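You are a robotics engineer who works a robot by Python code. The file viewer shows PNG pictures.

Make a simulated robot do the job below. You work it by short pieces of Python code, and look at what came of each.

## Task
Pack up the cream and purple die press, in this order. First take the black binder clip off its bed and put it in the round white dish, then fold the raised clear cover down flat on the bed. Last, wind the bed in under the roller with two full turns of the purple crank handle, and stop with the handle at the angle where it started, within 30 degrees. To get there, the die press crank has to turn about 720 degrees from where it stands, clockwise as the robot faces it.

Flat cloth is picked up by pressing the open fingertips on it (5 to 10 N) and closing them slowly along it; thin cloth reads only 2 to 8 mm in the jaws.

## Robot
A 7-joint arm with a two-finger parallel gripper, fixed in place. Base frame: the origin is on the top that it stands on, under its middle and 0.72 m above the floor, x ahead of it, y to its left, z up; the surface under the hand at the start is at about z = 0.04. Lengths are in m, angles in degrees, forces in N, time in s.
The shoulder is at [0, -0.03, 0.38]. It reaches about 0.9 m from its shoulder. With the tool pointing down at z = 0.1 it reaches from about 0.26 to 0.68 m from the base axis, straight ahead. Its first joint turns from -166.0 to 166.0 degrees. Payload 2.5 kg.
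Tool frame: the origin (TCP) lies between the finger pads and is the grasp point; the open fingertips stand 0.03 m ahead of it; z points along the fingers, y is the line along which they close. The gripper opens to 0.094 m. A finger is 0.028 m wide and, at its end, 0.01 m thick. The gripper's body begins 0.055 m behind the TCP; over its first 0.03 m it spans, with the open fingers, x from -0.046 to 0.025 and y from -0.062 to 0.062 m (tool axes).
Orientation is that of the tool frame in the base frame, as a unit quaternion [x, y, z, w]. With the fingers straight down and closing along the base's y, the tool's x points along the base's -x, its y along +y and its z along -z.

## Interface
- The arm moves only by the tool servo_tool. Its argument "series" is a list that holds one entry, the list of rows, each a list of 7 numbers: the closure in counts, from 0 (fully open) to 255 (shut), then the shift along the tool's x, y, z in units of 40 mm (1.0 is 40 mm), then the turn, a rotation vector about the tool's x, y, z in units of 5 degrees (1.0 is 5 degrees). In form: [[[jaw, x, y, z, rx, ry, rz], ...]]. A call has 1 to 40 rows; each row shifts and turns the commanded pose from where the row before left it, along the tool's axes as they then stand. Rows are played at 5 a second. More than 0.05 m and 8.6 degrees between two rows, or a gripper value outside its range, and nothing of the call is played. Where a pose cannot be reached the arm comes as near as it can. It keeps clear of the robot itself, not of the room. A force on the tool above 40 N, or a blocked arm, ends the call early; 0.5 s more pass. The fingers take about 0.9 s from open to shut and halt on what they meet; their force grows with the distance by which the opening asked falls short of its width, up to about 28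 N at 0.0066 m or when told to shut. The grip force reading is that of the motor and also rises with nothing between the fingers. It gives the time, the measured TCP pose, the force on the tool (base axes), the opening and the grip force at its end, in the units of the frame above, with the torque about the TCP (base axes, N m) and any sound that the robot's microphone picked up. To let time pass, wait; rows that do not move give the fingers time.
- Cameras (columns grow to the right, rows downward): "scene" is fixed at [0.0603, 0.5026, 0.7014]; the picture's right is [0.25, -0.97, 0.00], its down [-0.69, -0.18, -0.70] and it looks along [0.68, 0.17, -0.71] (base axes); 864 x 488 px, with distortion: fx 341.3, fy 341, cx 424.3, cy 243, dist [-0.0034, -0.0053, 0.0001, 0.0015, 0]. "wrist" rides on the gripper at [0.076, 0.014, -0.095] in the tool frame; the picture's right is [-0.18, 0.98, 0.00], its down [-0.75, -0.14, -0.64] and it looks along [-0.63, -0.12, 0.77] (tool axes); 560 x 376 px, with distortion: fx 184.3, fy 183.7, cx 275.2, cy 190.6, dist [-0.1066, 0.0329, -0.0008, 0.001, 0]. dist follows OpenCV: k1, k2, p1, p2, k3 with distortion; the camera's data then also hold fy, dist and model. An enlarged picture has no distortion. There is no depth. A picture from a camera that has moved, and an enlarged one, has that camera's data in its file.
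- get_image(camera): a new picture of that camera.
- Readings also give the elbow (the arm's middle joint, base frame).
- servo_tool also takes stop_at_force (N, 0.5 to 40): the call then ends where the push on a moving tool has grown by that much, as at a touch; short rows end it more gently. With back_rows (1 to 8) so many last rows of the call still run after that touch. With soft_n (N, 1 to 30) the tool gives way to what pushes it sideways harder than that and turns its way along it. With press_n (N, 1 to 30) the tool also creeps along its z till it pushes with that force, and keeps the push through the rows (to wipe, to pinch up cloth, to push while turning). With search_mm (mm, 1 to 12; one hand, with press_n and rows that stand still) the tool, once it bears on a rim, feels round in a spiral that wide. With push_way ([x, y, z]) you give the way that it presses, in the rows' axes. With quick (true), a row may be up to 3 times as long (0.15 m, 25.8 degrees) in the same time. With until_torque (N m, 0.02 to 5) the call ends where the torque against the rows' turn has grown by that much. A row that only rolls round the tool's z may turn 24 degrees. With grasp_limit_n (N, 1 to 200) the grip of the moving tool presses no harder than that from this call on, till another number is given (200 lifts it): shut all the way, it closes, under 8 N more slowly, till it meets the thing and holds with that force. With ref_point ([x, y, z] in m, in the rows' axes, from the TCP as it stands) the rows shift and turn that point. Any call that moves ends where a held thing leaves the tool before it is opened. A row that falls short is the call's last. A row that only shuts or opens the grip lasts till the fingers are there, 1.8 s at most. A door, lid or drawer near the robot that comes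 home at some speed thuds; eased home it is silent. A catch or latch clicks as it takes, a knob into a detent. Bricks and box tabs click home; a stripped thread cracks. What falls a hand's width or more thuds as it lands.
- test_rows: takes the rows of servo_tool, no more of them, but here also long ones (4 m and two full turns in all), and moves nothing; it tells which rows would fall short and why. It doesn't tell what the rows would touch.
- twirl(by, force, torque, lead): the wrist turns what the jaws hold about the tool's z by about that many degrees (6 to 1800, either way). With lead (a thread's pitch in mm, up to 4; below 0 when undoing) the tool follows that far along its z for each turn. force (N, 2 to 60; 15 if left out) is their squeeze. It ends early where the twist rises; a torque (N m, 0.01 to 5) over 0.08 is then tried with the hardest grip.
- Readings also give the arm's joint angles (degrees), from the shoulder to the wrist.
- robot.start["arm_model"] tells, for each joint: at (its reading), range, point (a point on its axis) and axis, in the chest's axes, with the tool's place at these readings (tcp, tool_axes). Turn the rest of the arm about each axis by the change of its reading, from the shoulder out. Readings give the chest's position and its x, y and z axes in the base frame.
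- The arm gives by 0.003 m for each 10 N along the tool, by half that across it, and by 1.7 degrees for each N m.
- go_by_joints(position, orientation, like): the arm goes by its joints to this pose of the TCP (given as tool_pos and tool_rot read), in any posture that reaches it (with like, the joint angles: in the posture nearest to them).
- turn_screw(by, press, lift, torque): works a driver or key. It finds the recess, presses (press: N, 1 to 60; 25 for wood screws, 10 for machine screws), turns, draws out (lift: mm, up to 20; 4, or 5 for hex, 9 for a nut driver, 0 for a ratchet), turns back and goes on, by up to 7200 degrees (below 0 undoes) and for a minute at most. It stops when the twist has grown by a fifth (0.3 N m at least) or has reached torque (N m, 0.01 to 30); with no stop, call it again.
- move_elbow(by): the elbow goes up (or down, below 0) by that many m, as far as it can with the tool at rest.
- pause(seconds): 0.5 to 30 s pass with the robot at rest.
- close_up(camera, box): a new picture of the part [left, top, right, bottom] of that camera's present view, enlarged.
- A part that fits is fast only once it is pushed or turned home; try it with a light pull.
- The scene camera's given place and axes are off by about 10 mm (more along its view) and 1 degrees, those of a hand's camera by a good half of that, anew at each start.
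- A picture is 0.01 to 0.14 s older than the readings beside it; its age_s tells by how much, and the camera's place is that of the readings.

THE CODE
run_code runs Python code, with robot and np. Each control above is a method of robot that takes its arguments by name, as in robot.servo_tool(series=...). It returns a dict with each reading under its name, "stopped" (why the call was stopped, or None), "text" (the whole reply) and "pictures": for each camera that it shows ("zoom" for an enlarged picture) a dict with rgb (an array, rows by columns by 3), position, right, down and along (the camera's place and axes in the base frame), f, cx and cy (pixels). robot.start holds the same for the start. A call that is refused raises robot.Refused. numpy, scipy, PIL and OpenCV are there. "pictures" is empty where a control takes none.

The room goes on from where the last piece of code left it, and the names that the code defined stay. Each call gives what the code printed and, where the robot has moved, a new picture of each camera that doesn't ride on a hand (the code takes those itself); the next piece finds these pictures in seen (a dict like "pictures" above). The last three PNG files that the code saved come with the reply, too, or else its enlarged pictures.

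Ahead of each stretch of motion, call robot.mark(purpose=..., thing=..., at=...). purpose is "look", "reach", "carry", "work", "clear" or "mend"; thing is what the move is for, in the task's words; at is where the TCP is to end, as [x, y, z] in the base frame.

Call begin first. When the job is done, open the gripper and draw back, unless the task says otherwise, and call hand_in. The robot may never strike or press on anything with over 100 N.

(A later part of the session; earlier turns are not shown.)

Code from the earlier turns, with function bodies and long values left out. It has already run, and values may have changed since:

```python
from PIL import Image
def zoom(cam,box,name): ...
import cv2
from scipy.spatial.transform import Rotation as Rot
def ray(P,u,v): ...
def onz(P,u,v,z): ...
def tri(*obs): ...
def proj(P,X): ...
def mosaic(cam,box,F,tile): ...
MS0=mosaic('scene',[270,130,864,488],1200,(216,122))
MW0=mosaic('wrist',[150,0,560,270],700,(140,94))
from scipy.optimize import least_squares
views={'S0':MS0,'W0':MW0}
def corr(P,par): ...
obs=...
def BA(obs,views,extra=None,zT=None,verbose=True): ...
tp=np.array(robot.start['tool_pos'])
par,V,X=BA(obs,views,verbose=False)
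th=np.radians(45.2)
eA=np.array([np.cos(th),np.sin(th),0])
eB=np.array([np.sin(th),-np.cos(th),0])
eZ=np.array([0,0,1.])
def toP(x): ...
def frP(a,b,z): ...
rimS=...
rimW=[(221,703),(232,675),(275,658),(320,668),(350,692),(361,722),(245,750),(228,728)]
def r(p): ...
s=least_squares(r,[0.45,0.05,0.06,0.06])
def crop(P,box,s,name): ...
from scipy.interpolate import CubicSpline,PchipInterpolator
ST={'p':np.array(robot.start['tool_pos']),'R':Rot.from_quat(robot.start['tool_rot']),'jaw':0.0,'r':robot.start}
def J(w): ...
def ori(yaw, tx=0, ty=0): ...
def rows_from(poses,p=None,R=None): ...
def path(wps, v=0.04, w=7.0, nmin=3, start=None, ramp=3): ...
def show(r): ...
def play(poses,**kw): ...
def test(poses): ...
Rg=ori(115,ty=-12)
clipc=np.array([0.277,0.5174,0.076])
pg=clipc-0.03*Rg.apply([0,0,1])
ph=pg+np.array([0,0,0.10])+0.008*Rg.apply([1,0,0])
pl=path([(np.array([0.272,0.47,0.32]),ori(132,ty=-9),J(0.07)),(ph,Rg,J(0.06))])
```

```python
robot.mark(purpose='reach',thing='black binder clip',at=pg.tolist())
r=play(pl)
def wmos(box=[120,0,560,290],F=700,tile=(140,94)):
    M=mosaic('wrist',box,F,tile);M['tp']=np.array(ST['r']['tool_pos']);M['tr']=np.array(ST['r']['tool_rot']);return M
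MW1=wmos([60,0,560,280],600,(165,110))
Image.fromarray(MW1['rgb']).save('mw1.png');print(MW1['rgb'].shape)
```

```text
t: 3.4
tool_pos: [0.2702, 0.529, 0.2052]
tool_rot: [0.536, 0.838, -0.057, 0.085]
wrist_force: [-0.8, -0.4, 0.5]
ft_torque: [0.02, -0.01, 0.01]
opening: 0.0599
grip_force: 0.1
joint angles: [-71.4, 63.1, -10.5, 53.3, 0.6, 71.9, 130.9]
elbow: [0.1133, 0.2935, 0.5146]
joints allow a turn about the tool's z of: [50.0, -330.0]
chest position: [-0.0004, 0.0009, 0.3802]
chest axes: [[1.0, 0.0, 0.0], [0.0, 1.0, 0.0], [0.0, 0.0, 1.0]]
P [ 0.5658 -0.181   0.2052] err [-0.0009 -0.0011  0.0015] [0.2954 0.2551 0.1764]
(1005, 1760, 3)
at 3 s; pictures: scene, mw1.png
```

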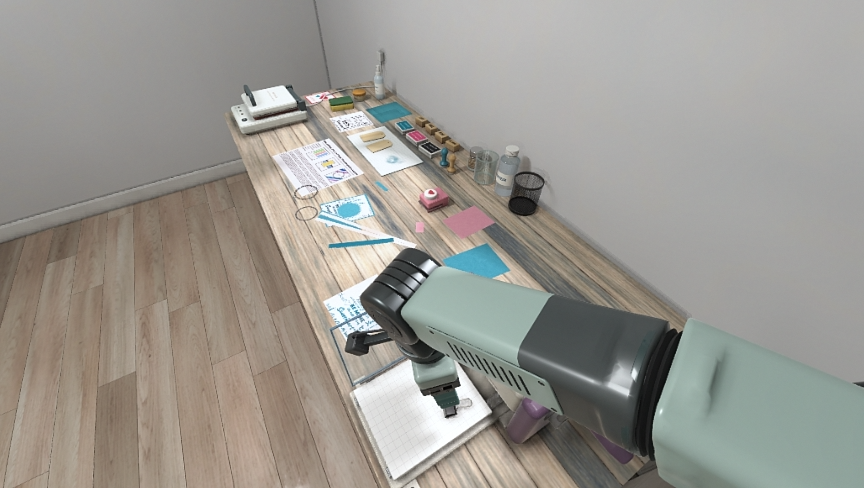

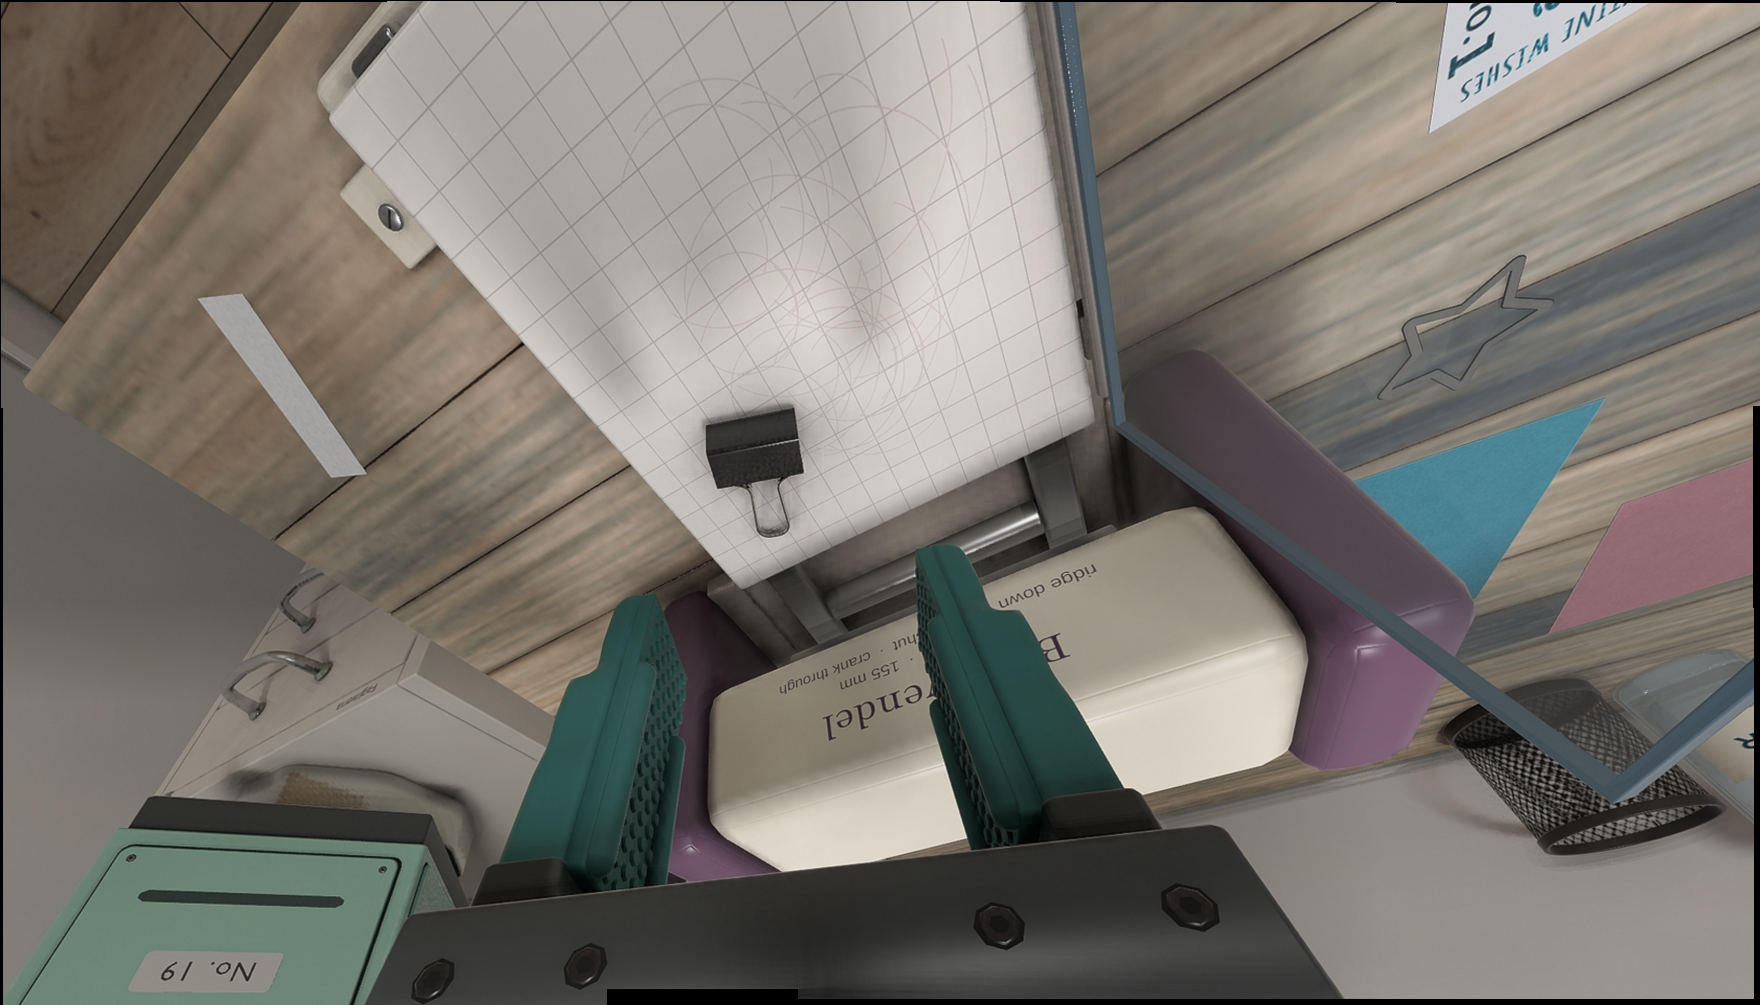

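```python
views['W1']=MW1
obs['pW'][1]['W1']=(1429,133)
obs['bed_nr'][1]['W1']=(746,588)
obs['bed_fr'][1]['W1']=(1093,421)
obs['clipa'][1]['W1']=(798,439)
obs['clipb'][1]['W1']=(707,456)
obs['cov_tr'][1]['W1']=(1618,790)
obs['cov_br'][1]['W1']=(1119,424)
obs['bed_nl']=('B',{'S0':(441,1240),'W1':(332,116)})
obs['blue2']=('T',{'S0':(616,467),'W1':(1606,398)})
obs['pink2']=('T',{'S0':(687,393),'W1':(1547,634)})
obs['pink3']=('T',{'S0':(616,330),'W1':(1622,503)})
obs['clipc']=(None,{'S0':(650,940),'W0':(921,341),'W1':(803,472)})
obs['clipd']=(None,{'S0':(662,1010),'W0':(900,283),'W1':(717,488)})
par,V,X=BA(obs,views)
for n in X: 
    if n[:3] in('cov','tab','bed','cli','scr'): print(n,X[n],toP(X[n]))
print('back bottom',onz(V['W1'],706,425,X['bed_nr'][2]),onz(V['W1'],794,408,X['bed_nr'][2]),'wire',tri((V['W1'],772,535),(V['S0'],718,972),(V['W0'],851,355)))
tp=np.array(ST['r']['tool_pos']);Rt=Rot.from_quat(ST['r']['tool_rot'])
for sy in(1,-1):
    for sx in (1,-1):
        q=tp+Rt.apply([sx*0.006,sy*0.03,0.03]);print(sy,sx,proj(V['W1'],q))
Zs=zoom('scene',[330,310,510,430],'zs.png')
```

```text
scene [ 0.0026  0.0003 -0.0074] [-0.3853  0.9419 -0.5017] wrist [ 0.0057 -0.006  -0.0011] [-0.4078  0.0392  0.034 ] z [0.0419 0.074 ] cost 189.19226696750786
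pV [0.3486 0.7303 0.042 ] [[-0.6, -0.0], [-0.5, -0.0]]
pW [0.4546 0.6392 0.0417] [[-0.5, 1.6], [0.2, 0.3], [0.4, 0.5]]
pH [0.4365 0.8302 0.0418] [[0.6, 0.7], [0.8, 0.8]]
st1 [0.5922 0.8882 0.0418] [[0.4, -0.4], [0.2, -0.5]]
st2 [0.6541 0.7304 0.0419] [[-0.1, 0.2], [-0.0, 0.2]]
sh1 [0.9506 1.2682 0.0418] [[0.8, -0.2], [0.6, -0.2]]
sh2 [1.1109 1.1272 0.042 ] [[-3.1, 0.5], [-2.0, 0.6]]
sh3 [0.9305 0.9185 0.0419] [[0.0, -0.3], [-0.1, -0.4]]
sh4 [0.7707 1.0599 0.0417] [[2.0, -0.1], [1.4, -0.0]]
blue [0.63   0.4237 0.0419] [[0.0, -0.5], [-0.1, -0.7]]
pink [0.7959 0.4775 0.0419] [[-0.5, 0.2], [-0.5, 0.4]]
tc [ 0.4947 -0.0456  0.0419] [[-0.9, 0.4], [-2.0, 1.0]]
scr1 [0.4202 0.266  0.0474] [[-0.0, -0.3], [-0.2, -0.3]]
scr2 [0.5584 0.4042 0.047 ] [[0.0, -0.1], [-0.0, -0.1]]
cov_tl [0.2807 0.6997 0.2366] [[-0.0, 0.2], [0.1, 0.2]]
cov_tr [0.4106 0.5694 0.2364] [[-2.0, -0.0], [-1.6, -0.5], [0.1, 0.3]]
cov_bl [0.2613 0.6793 0.0875] [[-0.0, -0.6], [-0.3, -0.6]]
cov_br [0.3907 0.5514 0.0849] [[-0.0, -2.0], [-0.4, -1.6], [-0.1, -0.0]]
tab_l [0.33   0.6568 0.26  ] [[-0.1, 0.8], [0.2, 0.6]]
tab_r [0.3689 0.6189 0.2593] [[0.1, -0.8], [-0.1, -0.7]]
bed_nr [0.2794 0.436  0.0733] [[-0.3, -1.2], [0.7, 0.5], [-5.9, 1.1]]
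bed_fl [0.2556 0.6787 0.0743] [[-1.4, 0.0], [-1.0, 0.0]]
bed_fr [0.389  0.546  0.0738] [[1.1, -3.3], [0.9, -1.6], [-0.3, 0.0]]
clipa [0.2801 0.5239 0.0914] [[1.3, -0.3], [0.6, 0.6], [-0.6, -0.5]]
clipb [0.2515 0.5109 0.0917] [[0.9, -1.5], [-0.1, -1.4], [0.0, -0.4]]
bed_nl [0.1472 0.571  0.0746] [[-0.0, 2.1], [1.0, -0.3]]
blue2 [0.6256 0.5943 0.0419] [[-3.1, -1.3], [-0.5, 0.3]]
pink2 [0.7195 0.5211 0.0422] [[45.1, -0.3], [-0.1, -70.2]]
pink3 [0.7084 0.559  0.0418] [[64.5, 64.5], [1.0, -0.1]]
clipc [0.2873 0.5083 0.0854] [[-3.3, 2.5], [-0.1, 3.0], [-0.0, 0.6]]
clipd [0.2579 0.4947 0.0848] [[1.4, 1.9], [2.1, 1.2], [0.2, -0.3]]
scr1 [0.4202 0.266  0.0474] [0.4849 0.1107 0.0474]
scr2 [0.5584 0.4042 0.047 ] [0.6803 0.1114 0.047 ]
cov_tl [0.2807 0.6997 0.2366] [ 0.6943 -0.2939  0.2366]
cov_tr [0.4106 0.5694 0.2364] [ 0.6933 -0.1098  0.2364]
cov_bl [0.2613 0.6793 0.0875] [ 0.6662 -0.2932  0.0875]
cov_br [0.3907 0.5514 0.0849] [ 0.6666 -0.1113  0.0849]
tab_l [0.33   0.6568 0.26  ] [ 0.6986 -0.2286  0.26  ]
tab_r [0.3689 0.6189 0.2593] [ 0.6991 -0.1744  0.2593]
bed_nr [0.2794 0.436  0.0733] [ 0.5062 -0.109   0.0733]
bed_fl [0.2556 0.6787 0.0743] [ 0.6617 -0.2969  0.0743]
bed_fr [0.389  0.546  0.0738] [ 0.6615 -0.1087  0.0738]
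clipa [0.2801 0.5239 0.0914] [ 0.5691 -0.1704  0.0914]
clipb [0.2515 0.5109 0.0917] [ 0.5397 -0.1816  0.0917]
bed_nl [0.1472 0.571  0.0746] [ 0.5089 -0.2979  0.0746]
clipc [0.2873 0.5083 0.0854] [ 0.5631 -0.1543  0.0854]
clipd [0.2579 0.4947 0.0848] [ 0.5327 -0.1656  0.0848]
back bottom [0.2505 0.5118 0.0733] [0.2798 0.5252 0.0733] wire (array([0.2854, 0.4728, 0.0785]), [0.0006, 0.0015, 0.0018])
1 1 [[911.8193 573.1838]]
1 -1 [[913.585  614.6749]]
-1 1 [[668.3357 613.5261]]
-1 -1 [[681.817  651.3073]]
zs.png (486, 864, 3) 1375.8 450.2 -270.3
at 3 s; pictures: zs.png
```

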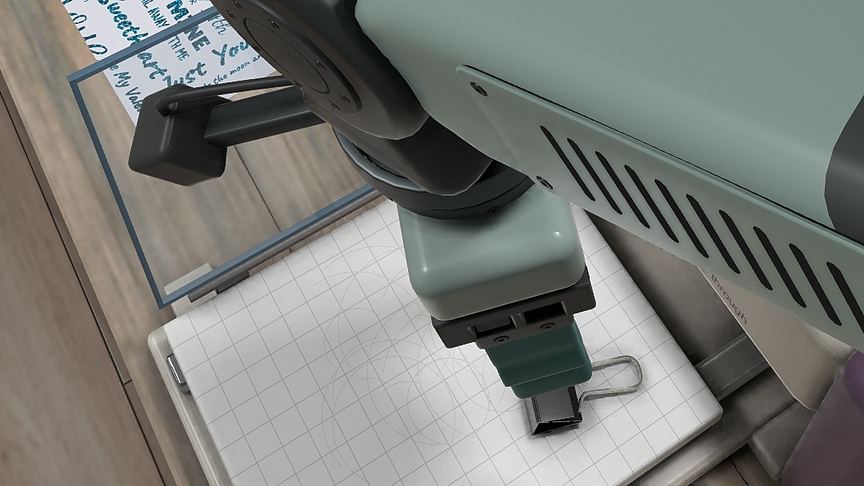

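```python
obs['pink2']=('T',{'S0':(687,393),'W1':(1622,503)})
del obs['pink3'];obs['pink'][1]['W1']=(1547,634)
def pc(P,pts,name,h=40,s=5):
    ims=[]
    for u,v in pts:
        im=Image.fromarray(P['rgb']).crop((u-h,v-h,u+h,v+h)).resize((2*h*s,2*h*s),Image.BICUBIC)
        a=np.array(im);c=int((h+0.5)*s)
        a=np.clip(255*(a/255.)**0.7,0,255).astype(np.uint8)
        cv2.drawMarker(a,(c,c),(255,0,0),cv2.MARKER_CROSS,14,1);ims.append(a)
    n=4
    while len(ims)%n: ims.append(np.zeros_like(ims[0]))
    Image.fromarray(np.vstack([np.hstack(ims[i:i+n]) for i in range(0,len(ims),n)])).save(name)
pc(MW1,[(918,550),(657,595),(1190,907),(999,926),(585,966),(433,981),(746,588),(1093,421)],'a.png')
pc(MW0,[(795,625),(326,706),(1026,1056),(803,1078),(779,352),(948,513),(1148,661),(966,520)],'b.png')
pc(MS0,[(1675,725),(1716,821),(1575,555),(1676,574),(1930,619),(789,1006),(612,756),(590,537)],'c.png')
```

```text
at 3 s; pictures: a.png, b.png, c.png
```

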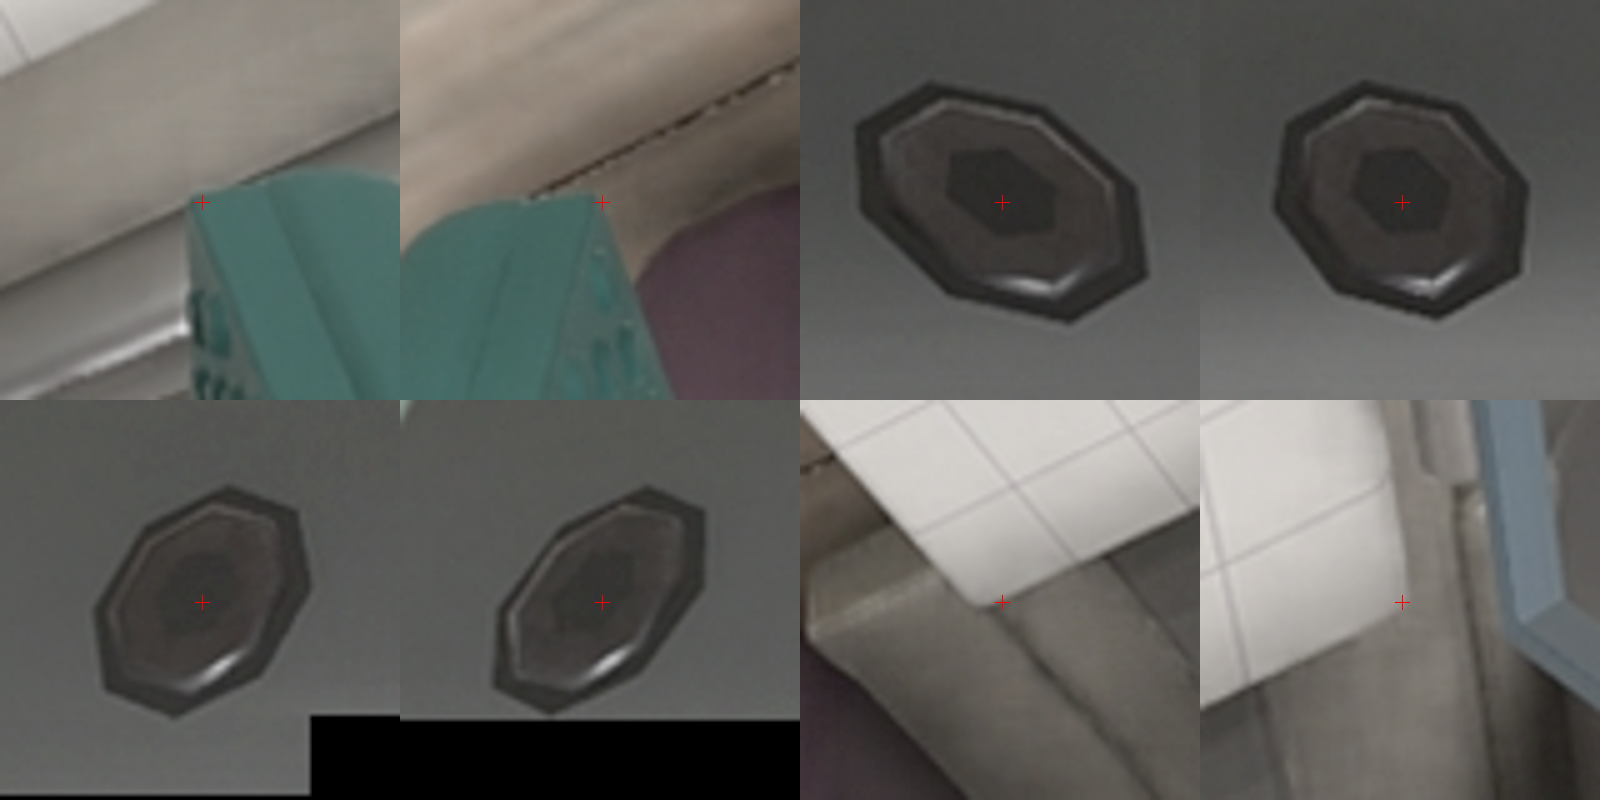

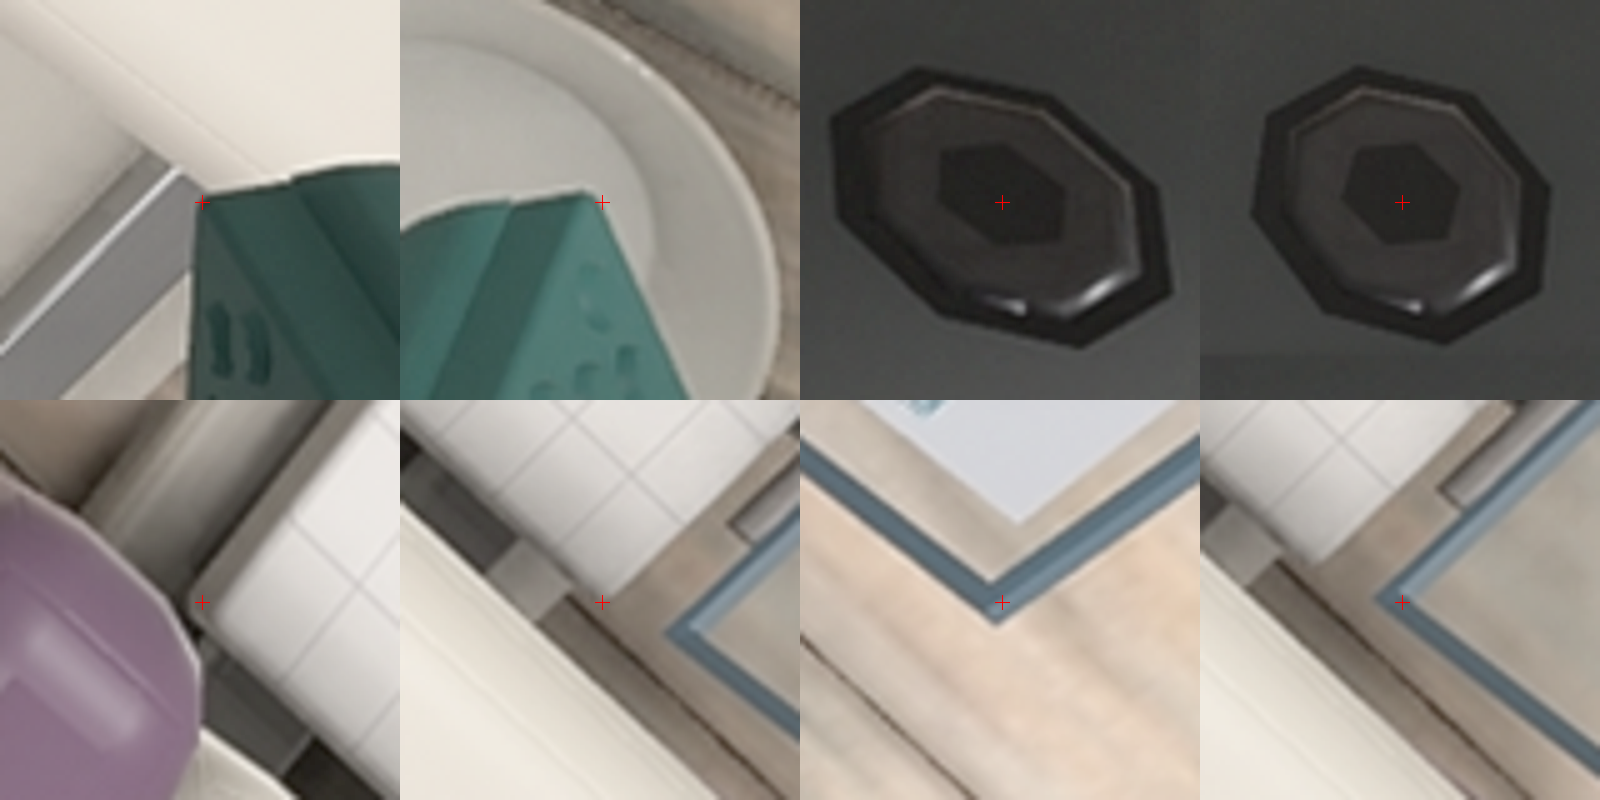

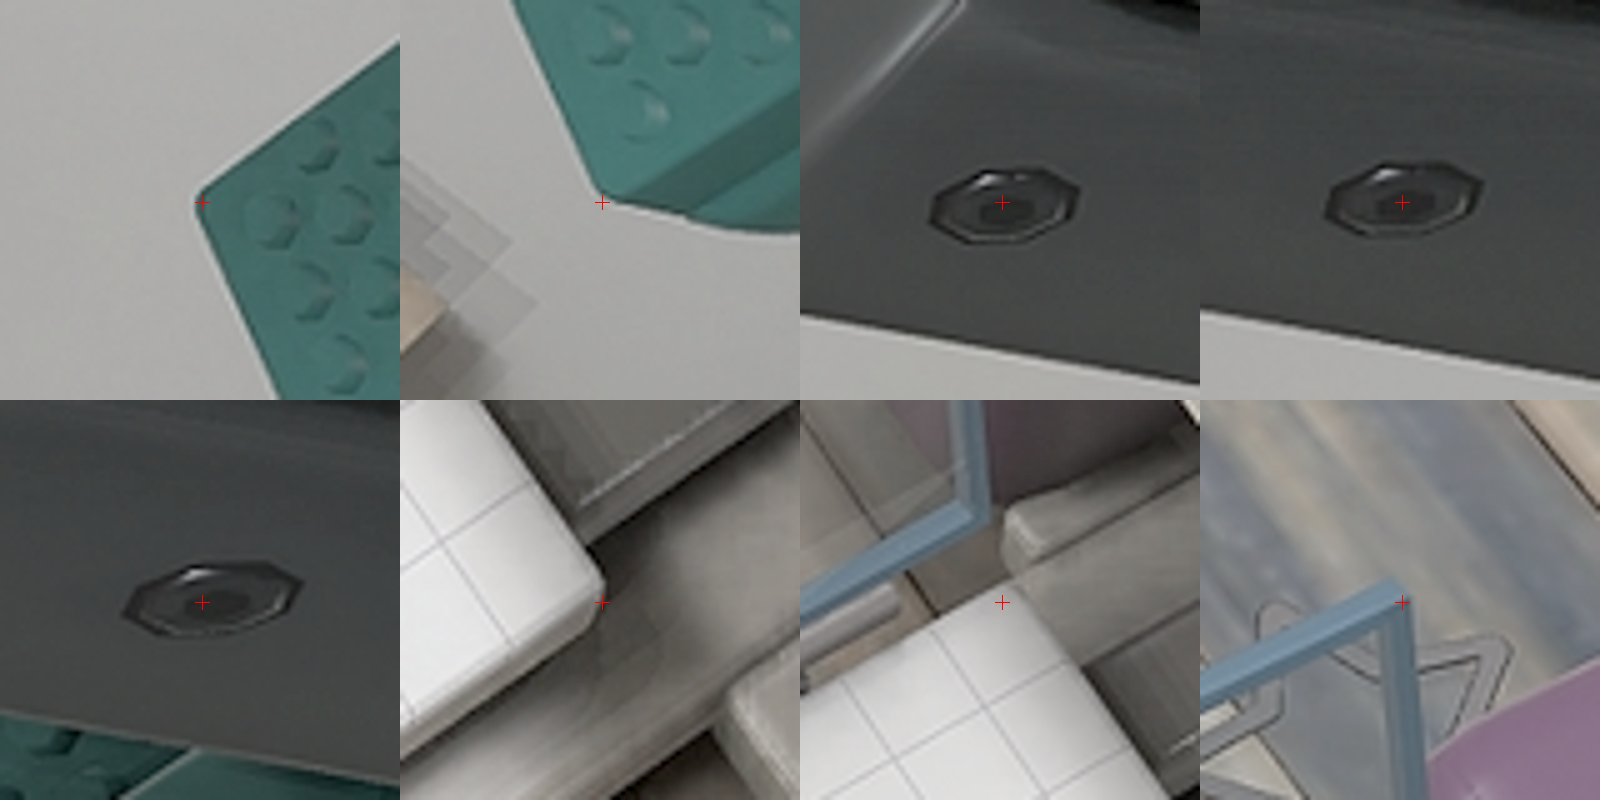

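```python
obs['bed_nr']=('B',{'S0':(790,1002),'W0':(781,353),'W1':(742,589)})
obs['bed_fr']=('B',{'S0':(615,753),'W0':(947,514),'W1':(1094,422)})
del obs['clipc'],obs['clipd']
MS0['htp']=MW0['tp'];MS0['htr']=MW0['tr']
gobs=[('W1','tipP',0.0599,(916,550)),('W1','tipM',0.0599,(656,594)),('W0','tipP',0.0939,(795,624)),('W0','tipM',0.0939,(324,704)),('S0','tipM',0.0939,(1716,820)),('S0','tipM2',0.0939,(1674,725)),
('W1','s2P',0,(1190,907)),('W1','s1P',0,(999,926)),('W1','s1M',0,(585,966)),('W1','s2M',0,(433,980)),('W0','s2P',0,(1026,1057)),('W0','s1P',0,(803,1079)),('S0','s2P',0,(1575,555)),('S0','s1P',0,(1676,573)),('S0','s1M',0,(1932,618))]
def gpt(n,w,g):
    hx,dy,xs,zs,y1,y2=g
    return {'tipP':(hx,w/2+dy,0.03),'tipM':(hx,-w/2-dy,0.03),'tipM2':(-hx,-w/2-dy,0.03),'s1P':(xs,y1,zs),'s1M':(xs,-y1,zs),'s2P':(xs,y2,zs),'s2M':(xs,-y2,zs)}[n]
def BA2(obs,views,verbose=True):
    names=list(obs);wv=[k for k in views if views[k]['cam']=='wrist'];nw=len(wv)
    X0=np.array([tri(*[(views[v],*uv) for v,uv in obs[n][1].items()])[0] for n in names])
    def mk(p):
        V={k:corr(v,p[:12]) for k,v in views.items()};return V
    def jit(V,p):
        V=dict(V)
        for i,k in enumerate(wv):
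            e=p[20+6*i:26+6*i];Q=dict(V[k]);Q['position']=Q['position']+e[:3];R=Rot.from_rotvec(e[3:]).as_matrix()
            for a in('right','down','along'):Q[a]=R@Q[a]
            V[k]=Q
        return V
    def gres(V,p):
        out=[]
        for v,n,w,uv in gobs:
            P=V[v];tp=P['htp'] if P['cam']=='scene' else P['tp'];tr=P['htr'] if P['cam']=='scene' else P['tr']
            out.append(proj(P,tp+Rot.from_quat(tr).apply(gpt(n,w,p[14:20])))[0]-uv)
        return np.array(out)
    def res(p):
        par=p[:12];zs={'T':p[12],'B':p[13]};X=p[20+6*nw:].reshape(-1,3)
        V0=mk(p);V=jit(V0,p);e=p[20:20+6*nw].reshape(-1,6)
        r=[par[0:3]/0.008,par[3:6]/np.radians(0.8),par[6:9]/0.005,par[9:12]/np.radians(0.6),[(p[12]-0.04)/0.005,(p[14]-0.013)/0.002,p[15]/0.001],e[:,:3].ravel()/0.0005,e[:,3:].ravel()/np.radians(0.08)]
        for n,x in zip(names,X):
            pl,o=obs[n]
            for v,uv in o.items(): r.append((proj(V[v],x)[0]-uv)/1.5)
            if pl: r.append([(x[2]-zs[pl])/0.0007])
        r.append(gres(V0,p).ravel()/3)
        return np.concatenate(r)
    s=least_squares(res,np.r_[np.zeros(12),0.04,0.075,0.013,0,0.025,-0.06,0.018,0.035,np.zeros(6*nw),X0.ravel()],loss='soft_l1',x_scale=0.01,max_nfev=60)
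    p=s.x;V0=mk(p);V=jit(V0,p);X=dict(zip(names,p[20+6*nw:].reshape(-1,3)))
    print('scene',p[:3],np.degrees(p[3:6]),'wrist',p[6:9],np.degrees(p[9:12]),'z',p[12:14],'g',p[14:20],'cost',s.cost)
    if verbose:
        print(np.round(gres(V0,p),1).tolist());print(p[20:20+6*nw].reshape(-1,6))
        for n in names: print(n,X[n],toP(X[n]),[np.round(proj(V[v],X[n])[0]-uv,1).tolist() for v,uv in obs[n][1].items()])
    return p[:12],V,X
par,V,X=BA2(obs,views)
zb=X['bed_nr'][2]
print('back bottom',onz(V['W1'],706,425,zb),onz(V['W1'],794,408,zb),'wire',tri((V['W1'],772,535),(V['S0'],718,972),(V['W0'],851,355)))
print('front',tri((V['W1'],803,472),(V['S0'],650,940)),tri((V['W1'],717,488),(V['S0'],662,1010)))
```

```text
scene [ 0.0012  0.0011 -0.0118] [-0.4447  0.7221 -0.286 ] wrist [ 0.0068 -0.0057  0.0009] [-0.3622 -0.1281 -0.0984] z [0.0398 0.0731] g [ 0.0133  0.0008  0.0242 -0.0639  0.0214  0.0391] cost 36.16077641437855
[[-2.3, 2.2], [-1.1, 1.5], [1.7, -2.3], [5.7, -2.9], [0.3, -0.7], [0.4, 0.2], [-4.5, 2.6], [-3.5, 2.1], [0.1, 2.1], [-1.2, 3.1], [1.2, -17.8], [4.7, -17.5], [-0.2, 0.3], [-0.0, 0.1], [-1.7, -0.3]]
[[ 0.0002  0.0002 -0.0001 -0.0001  0.      0.0006]
 [-0.0001  0.      0.      0.0001 -0.0007 -0.0006]]
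pV [0.3481 0.7309 0.0399] [ 0.7639 -0.2681  0.0399] [[-0.7, 0.2], [-0.5, 0.2]]
pW [0.4543 0.6398 0.0399] [ 0.7741 -0.1284  0.0399] [[0.7, 2.0], [-0.5, 0.5], [0.3, -0.2]]
pH [0.4356 0.8311 0.0397] [ 0.8967 -0.2766  0.0397] [[0.4, 0.7], [0.6, 0.8]]
st1 [0.5914 0.89   0.0398] [ 1.0482 -0.2075  0.0398] [[0.3, -0.6], [0.1, -0.7]]
st2 [0.6542 0.7327 0.0398] [ 0.9808 -0.0521  0.0398] [[-0.0, 0.0], [-0.0, 0.1]]
sh1 [0.9496 1.2724 0.0397] [ 1.5719 -0.2227  0.0397] [[0.7, -0.5], [0.4, -0.6]]
sh2 [1.1117 1.1324 0.0399] [ 1.5869 -0.0091  0.0399] [[-3.1, 0.2], [-2.3, 0.2]]
sh3 [0.931  0.9224 0.0398] [1.3105 0.0107 0.0398] [[-0.0, -0.5], [-0.2, -0.7]]
sh4 [0.7698 1.0627 0.0396] [ 1.2965 -0.2026  0.0396] [[1.9, -0.4], [1.2, -0.4]]
blue [0.6313 0.4258 0.0398] [0.747  0.148  0.0398] [[0.4, -0.4], [0.3, -0.7]]
pink [0.7974 0.4796 0.04  ] [0.9022 0.2278 0.04  ] [[0.5, 0.5], [-0.7, 0.2], [0.3, -0.8]]
tc [ 0.4976 -0.044   0.0398] [0.3194 0.3841 0.0398] [[-0.2, 0.7], [0.0, 1.4]]
scr1 [0.4234 0.2665 0.0418] [0.4874 0.1126 0.0418] [[0.0, 0.3], [0.2, 0.3]]
scr2 [0.561  0.406  0.0429] [0.6834 0.112  0.0429] [[0.0, -0.0], [-0.0, -0.0]]
cov_tl [0.2795 0.7001 0.2346] [ 0.6937 -0.295   0.2346] [[-0.0, 0.2], [0.1, 0.2]]
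cov_tr [0.4098 0.5706 0.2347] [ 0.6936 -0.1112  0.2347] [[-1.5, -0.4], [-0.9, -0.5], [-0.0, 0.2]]
cov_bl [0.2608 0.6795 0.0856] [ 0.6659 -0.2938  0.0856] [[-0.0, -0.2], [-0.1, -0.2]]
cov_br [0.3903 0.5522 0.0837] [ 0.6668 -0.1121  0.0837] [[0.8, -1.8], [0.0, -1.4], [-0.1, -0.3]]
tab_l [0.3289 0.6576 0.2578] [ 0.6984 -0.23    0.2578] [[-0.1, 0.6], [0.1, 0.5]]
tab_r [0.368  0.6201 0.257 ] [ 0.6994 -0.1758  0.257 ] [[0.1, -1.0], [-0.2, -0.9]]
bed_nr [0.2804 0.437  0.0729] [ 0.5077 -0.109   0.0729] [[-0.6, 1.2], [0.5, 1.6], [-0.2, 0.8]]
bed_fl [0.255  0.6784 0.0733] [ 0.661  -0.2971  0.0733] [[-0.7, 0.4], [-0.4, 0.3]]
bed_fr [0.3895 0.5462 0.0726] [ 0.662  -0.1085  0.0726] [[0.2, -1.2], [1.3, -0.9], [-0.2, 0.6]]
clipa [0.2802 0.5244 0.0899] [ 0.5695 -0.1707  0.0899] [[2.1, -0.0], [1.1, 1.4], [-0.9, -0.7]]
clipb [0.2516 0.5113 0.09  ] [ 0.5401 -0.1817  0.09  ] [[1.9, -1.0], [0.2, -0.5], [-0.3, -0.6]]
bed_nl [0.1477 0.5712 0.0735] [ 0.5094 -0.2977  0.0735] [[-0.2, 1.4], [0.8, -0.2]]
blue2 [0.6262 0.595  0.0398] [0.8634 0.0251 0.0398] [[-1.1, -1.0], [-0.4, 0.1]]
pink2 [0.7115 0.5586 0.0395] [0.8977 0.1113 0.0395] [[-2.2, 0.5], [0.2, 2.1]]
back bottom [0.2507 0.5127 0.0729] [0.2798 0.5261 0.0729] wire (array([0.2856, 0.4735, 0.077 ]), [0.0004, 0.001, 0.0013])
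front (array([0.2885, 0.5081, 0.0829]), [0.0008, 0.0008]) (array([0.2579, 0.4964, 0.0856]), [0.0001, 0.0001])
at 3 s; pictures: none, as the robot has not moved
```

```python
clipc=np.array([0.2690,0.5122,0.0775])
pg=clipc-0.03*Rg.apply([0,0,1])
robot.mark(purpose='reach',thing='black binder clip',at=pg.tolist())
pl=path([(pg+np.array([0.0005,0.001,0.035]),Rg,J(0.056)),(pg,Rg,J(0.052))],v=0.025,ramp=2)
pl+=[(pg,Rg,255)]
r=play(pl,grasp_limit_n=15)
w=robot.get_image(camera='wrist')['pictures']['wrist']
z=zoom('wrist',[200,90,380,220],'a.png')
```

```text
t: 6.2
tool_pos: [0.2653, 0.5189, 0.1085]
tool_rot: [0.536, 0.838, -0.054, 0.09]
wrist_force: [-0.2, -0.1, 0.2]
ft_torque: [0.0, 0.01, 0.0]
opening: 0.0312
grip_force: 14.0
joint angles: [-72.0, 69.9, -10.6, 57.6, 1.2, 61.0, 132.2]
elbow: [0.1159, 0.308, 0.471]
joints allow a turn about the tool's z of: [60.0, -330.0]
chest position: [-0.0004, 0.0009, 0.3802]
chest axes: [[1.0, 0.0, 0.0], [0.0, 1.0, 0.0], [0.0, 0.0, 1.0]]
P [ 0.5551 -0.1774  0.1085] err [-0.0011  0.001   0.0017] [-0.299  -0.0418  0.2389]
a.png (375, 560, 3) 503.5 236.2 291.7
at 6 s; pictures: scene, a.png
```

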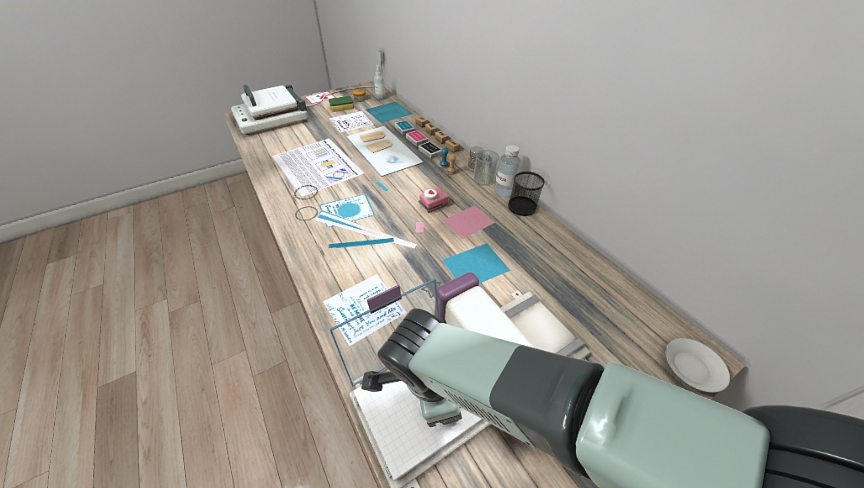

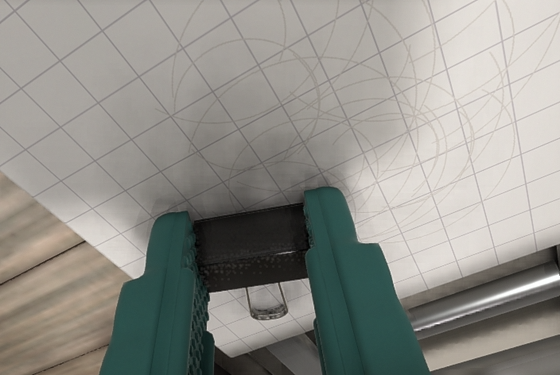

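```python
def r_(p):
    return [np.linalg.norm(onz(V['S0'],*uv,p[2])[:2]-p[:2])-p[3] for uv in rimS]+[np.linalg.norm(onz(V['W0'],*uv,p[2])[:2]-p[:2])-p[3] for uv in rimW]
s=least_squares(r_,[0.45,0.05,0.06,0.06]);dish=s.x;print('dish',dish,toP(dish[:3]))
Rd=ori(130,ty=-12)
xh=np.array([np.cos(np.radians(130)),np.sin(np.radians(130)),0])
tipd=np.array([dish[0],dish[1],0.051])+0.010*xh
pd=tipd-0.03*Rd.apply([0,0,1]);print(pd)
j=255
pl=path([(pg+np.array([-0.002,0.003,0.10]),Rg,j),(frP(0.545,-0.13,0.295),ori(117,ty=-12),j),(frP(0.50,0.02,0.305),ori(122,ty=-12),j),(frP(0.40,0.23,0.22),ori(129,ty=-12),j),(pd+np.array([0,0,0.06]),Rd,j)])
for q in pl: print(toP(q[0]),end=' ')
t=robot.test_rows(series=[rows_from(pl)])['text'];print(t)
if 'every row' in t:
    robot.mark(purpose='carry',thing='black binder clip to the round white dish',at=pd.tolist())
    r=play(pl)
    MW2=wmos([130,20,440,250],700,(140,94));Image.fromarray(MW2['rgb']).save('mw2.png')
```

```text
dish [0.4687 0.0617 0.0586 0.0552] [0.374  0.2891 0.0586]
[0.4582 0.0742 0.0803]
[ 0.5553 -0.1768  0.117 ] [ 0.5556 -0.1783  0.1398] [ 0.5558 -0.1793  0.1754] [ 0.5558 -0.179   0.2136] [ 0.5536 -0.1683  0.25  ] [ 0.5493 -0.1483  0.282 ] [ 0.5414 -0.1157  0.2974] [ 0.5317 -0.079   0.3012] [ 0.5211 -0.0424  0.3034] [ 0.5095 -0.0061  0.3047] [0.4961 0.0297 0.3048] [0.4814 0.0646 0.3005] [0.4661 0.0985 0.2921] [0.4506 0.1313 0.2803] [0.435  0.1629 0.2656] [0.4196 0.1931 0.2481] [0.4046 0.2214 0.2275] [0.3916 0.2453 0.201 ] [0.3826 0.2611 0.1704] [0.3776 0.2695 0.1497] [0.3755 0.2729 0.1403] every row is in reach
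t: 10.9
tool_pos: [0.4575, 0.0735, 0.1406]
tool_rot: [0.42, 0.902, -0.043, 0.093]
wrist_force: [0.2, 0.5, -0.2]
ft_torque: [0.02, -0.03, 0.04]
opening: 0.0315
grip_force: 13.5
joint angles: [-27.6, 44.6, -13.0, 111.1, -5.5, 20.8, 73.6]
elbow: [0.2545, 0.0949, 0.6145]
joints allow a turn about the tool's z of: [160.0, -300.0]
chest position: [-0.0004, 0.0009, 0.3802]
chest axes: [[1.0, 0.0, 0.0], [0.0, 1.0, 0.0], [0.0, 0.0, 1.0]]
P [0.3745 0.2728 0.1406] err [-0.0007 -0.0007  0.0003] [-0.0445  0.2414 -0.059 ]
at 11 s; pictures: scene, mw2.png
```

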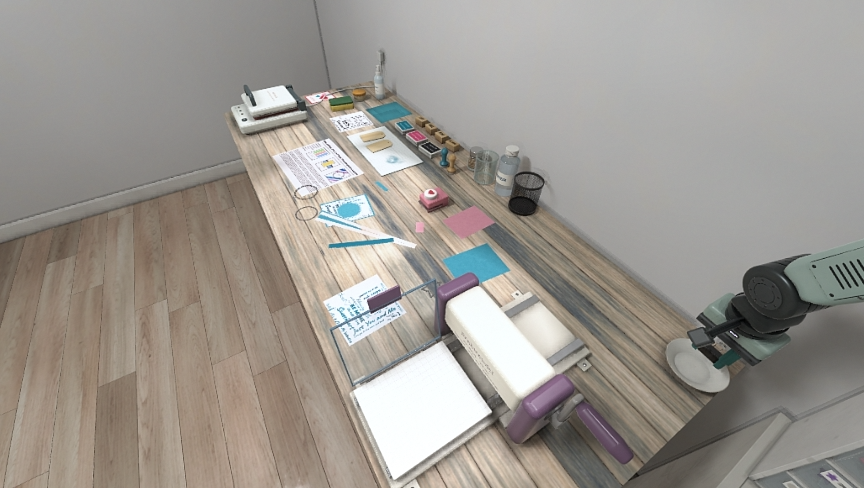

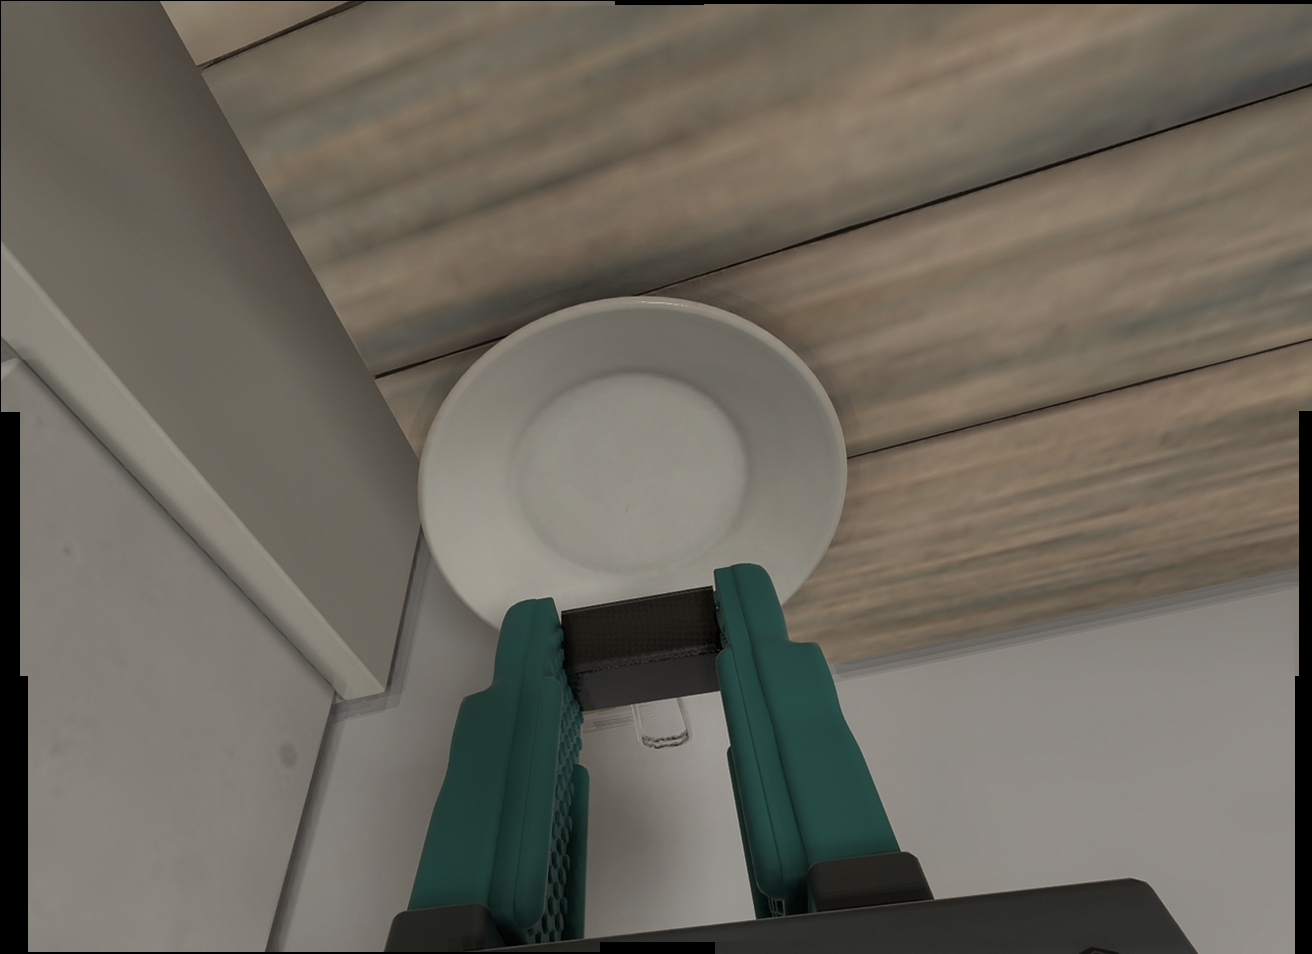

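```python
C2=corr(MW2,par)
rim2=[(418,487),(445,399),(520,326),(637,295),(745,321),(815,378),(847,462),(825,548),(785,603),(497,629),(440,566)]
def r_(p):
    return [np.linalg.norm(onz(P,*uv,p[2])[:2]-p[:2])-p[3] for P,L in((V['S0'],rimS),(V['W0'],rimW),(C2,rim2)) for uv in L]
s=least_squares(r_,[0.45,0.05,0.06,0.06]);dish=s.x;print('dish',dish,np.round(s.fun,4))
fl=[(518,472),(560,395),(637,372),(710,396),(748,465),(715,540),(635,572),(550,543)]
for z in(0.04,0.043,0.046,0.05):
    q=np.array([onz(C2,*uv,z)[:2] for uv in fl]);s=least_squares(lambda p:np.linalg.norm(q-p[:2],axis=1)-p[2],[0.46,0.06,0.03]);print(z,s.x)
```

```text
dish [0.4648 0.0637 0.0634 0.0545] [ 0.0016  0.001   0.0004  0.001   0.0001 -0.0011 -0.0016 -0.002  -0.0018  0.0008  0.0018  0.0014 -0.0006 -0.0011 -0.001   0.0004  0.0015  0.0004
  0.0013 -0.0002  0.0014  0.0003 -0.0002 -0.0012 -0.0022 -0.0022 -0.0016 -0.0016  0.0001  0.0032  0.0018]
0.04 [0.4677 0.0584 0.0327]
0.043 [0.4665 0.0601 0.0321]
0.046 [0.4653 0.0617 0.0316]
0.05 [0.4637 0.0639 0.0308]
at 11 s; pictures: none, as the robot has not moved
```

```python
tipd=np.array([0.466,0.062,0.048])+0.010*xh
pd=tipd-0.03*Rd.apply([0,0,1])
robot.mark(purpose='carry',thing='black binder clip into the round white dish',at=pd.tolist())
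p0=ST['p']
pl=[(p0+(pd-p0)*f,Rd,255) for f in (0.15,0.3,0.45,0.6,0.7,0.78,0.84,0.88,0.92,0.96,1.0)]
r=play(pl,stop_at_force=2.5)
z=zoom('wrist',[190,80,390,220],'a.png')
```

```text
t: 14.0
tool_pos: [0.4549, 0.0739, 0.087]
tool_rot: [0.42, 0.902, -0.043, 0.093]
wrist_force: [-1.2, -0.2, 1.0]
ft_torque: [0.0, 0.03, -0.03]
opening: 0.0315
grip_force: 13.1
joint angles: [-27.7, 51.8, -12.8, 109.9, -4.5, 15.0, 74.3]
elbow: [0.2751, 0.11, 0.5751]
joints allow a turn about the tool's z of: [160.0, -300.0]
chest position: [-0.0004, 0.0009, 0.3802]
chest axes: [[1.0, 0.0, 0.0], [0.0, 1.0, 0.0], [0.0, 0.0, 1.0]]
stopped in row 9: the force on the tool changed by as much as was asked; the commanded pose now lies on the row's line, as far along as the tool got
P [0.373  0.2707 0.087 ] err [-0.0007 -0.0005  0.0097] [-0.0445  0.2414 -0.059 ]
a.png (375, 560, 3) 463.8 239.2 298.0
at 14 s; pictures: scene, a.png
```

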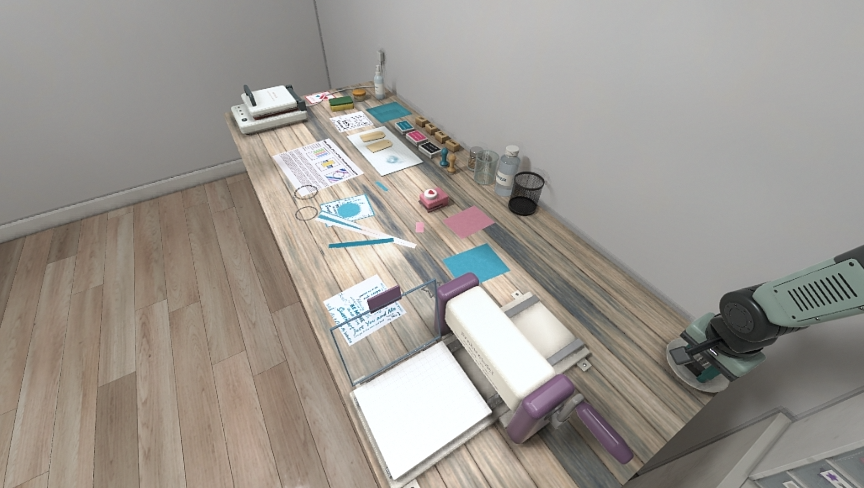

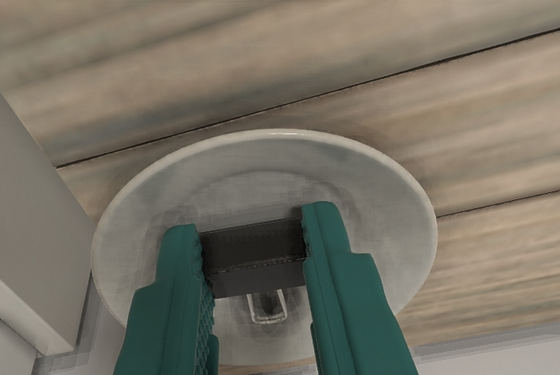

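```python
z['cam']='wrist';z['tp']=np.array(r['tool_pos']);z['tr']=np.array(r['tool_rot']);C3=corr(z,par)
rim3=[(91,255),(112,198),(180,149),(275,128),(360,143),(418,183),(437,230),(425,275),(102,296)]
def r_(p):
    return [np.linalg.norm(onz(P,*uv,p[2])[:2]-p[:2])-p[3] for P,L in((C3,rim3),(C2,rim2)) for uv in L]
s=least_squares(r_,[0.45,0.05,0.06,0.06]);print('dish',s.x,np.round(s.fun,4))
fl3=[(205,191),(235,175),(270,171),(305,176),(335,192)]
def r_(p):
    return [np.linalg.norm(onz(P,*uv,p[2])[:2]-p[:2])-p[3] for P,L in((C3,fl3),(C2,fl)) for uv in L]
s=least_squares(r_,[0.45,0.05,0.05,0.03]);print('floor',s.x,np.round(s.fun,4))
z2=zoom('scene',[650,315,770,405],'b.png')
z3=zoom('wrist',[235,120,345,205],'a.png')
```

```text
dish [0.464  0.0618 0.0641 0.0544] [-0.      0.     -0.0003 -0.0001 -0.0001  0.0001  0.0003 -0.0005 -0.0001 -0.0001 -0.0002  0.0004  0.0004 -0.0001  0.      0.0003 -0.0005  0.0003
  0.0006 -0.0004]
floor [0.4623 0.066  0.0537 0.0301] [-0.0003  0.0004 -0.     -0.     -0.0001  0.0002  0.0004 -0.0002 -0.0003  0.0001  0.0003 -0.0001 -0.0003]
b.png (486, 864, 3) 1812.0 -1092.1 -382.8
a.png (375, 560, 3) 790.8 214.0 312.5
at 14 s; pictures: b.png, a.png
```

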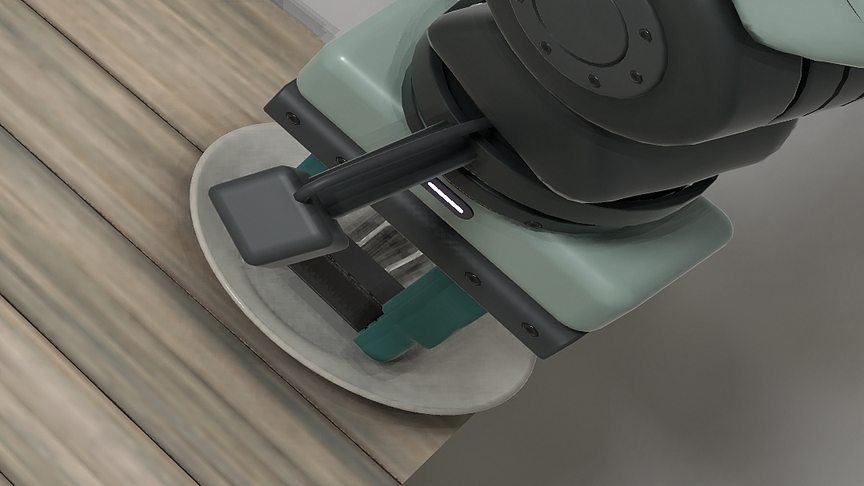

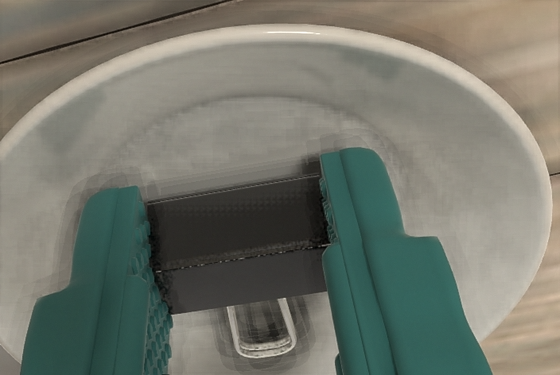

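```python
Zt=zoom('scene',[355,275,415,320],'a.png')
Zhg=zoom('scene',[345,335,455,400],'b.png')
def Rc(phi): return ori(135.2,tx=-phi)
def dvec(phi): return eA*np.sin(np.radians(phi))-eZ*np.cos(np.radians(phi))
def mvec(phi): return eA*np.cos(np.radians(phi))+eZ*np.sin(np.radians(phi))
E0=frP(0.699,-0.203,0.2575)
tip0=E0+0.012*dvec(30)-0.005*mvec(30);pc0=tip0-0.03*dvec(30);ppre=pc0-0.05*dvec(30)
print(toP(pc0),toP(ppre))
p0=ST['p'];R0=ST['R'];jo=J(0.044)
rel=[(p0,R0,jo)]
up=path([(p0+np.array([-0.003,0.004,0.06]),R0,jo),(frP(0.41,0.20,0.255),ori(131,ty=-9,tx=-6),jo),(frP(0.50,0.03,0.335),ori(133,ty=-4,tx=-18),jo),(frP(0.60,-0.15,0.345),ori(135,ty=-1,tx=-28),J(0.04)),(ppre,Rc(30),J(0.04))],start=rel[-1])
test(rel+up)
print(robot.test_rows(series=[rows_from([(ppre,Rc(30),100),(pc0,Rc(30),100)])])['text'])
```

```text
a.png (486, 864, 3) 3678.1 856.1 -344.9
b.png (486, 864, 3) 2540.6 614.0 -685.2
[ 0.6857 -0.203   0.2706] [ 0.6607 -0.203   0.3139]
21 every row is in reach
every row is in reach
at 14 s; pictures: scene, a.png, b.png
```

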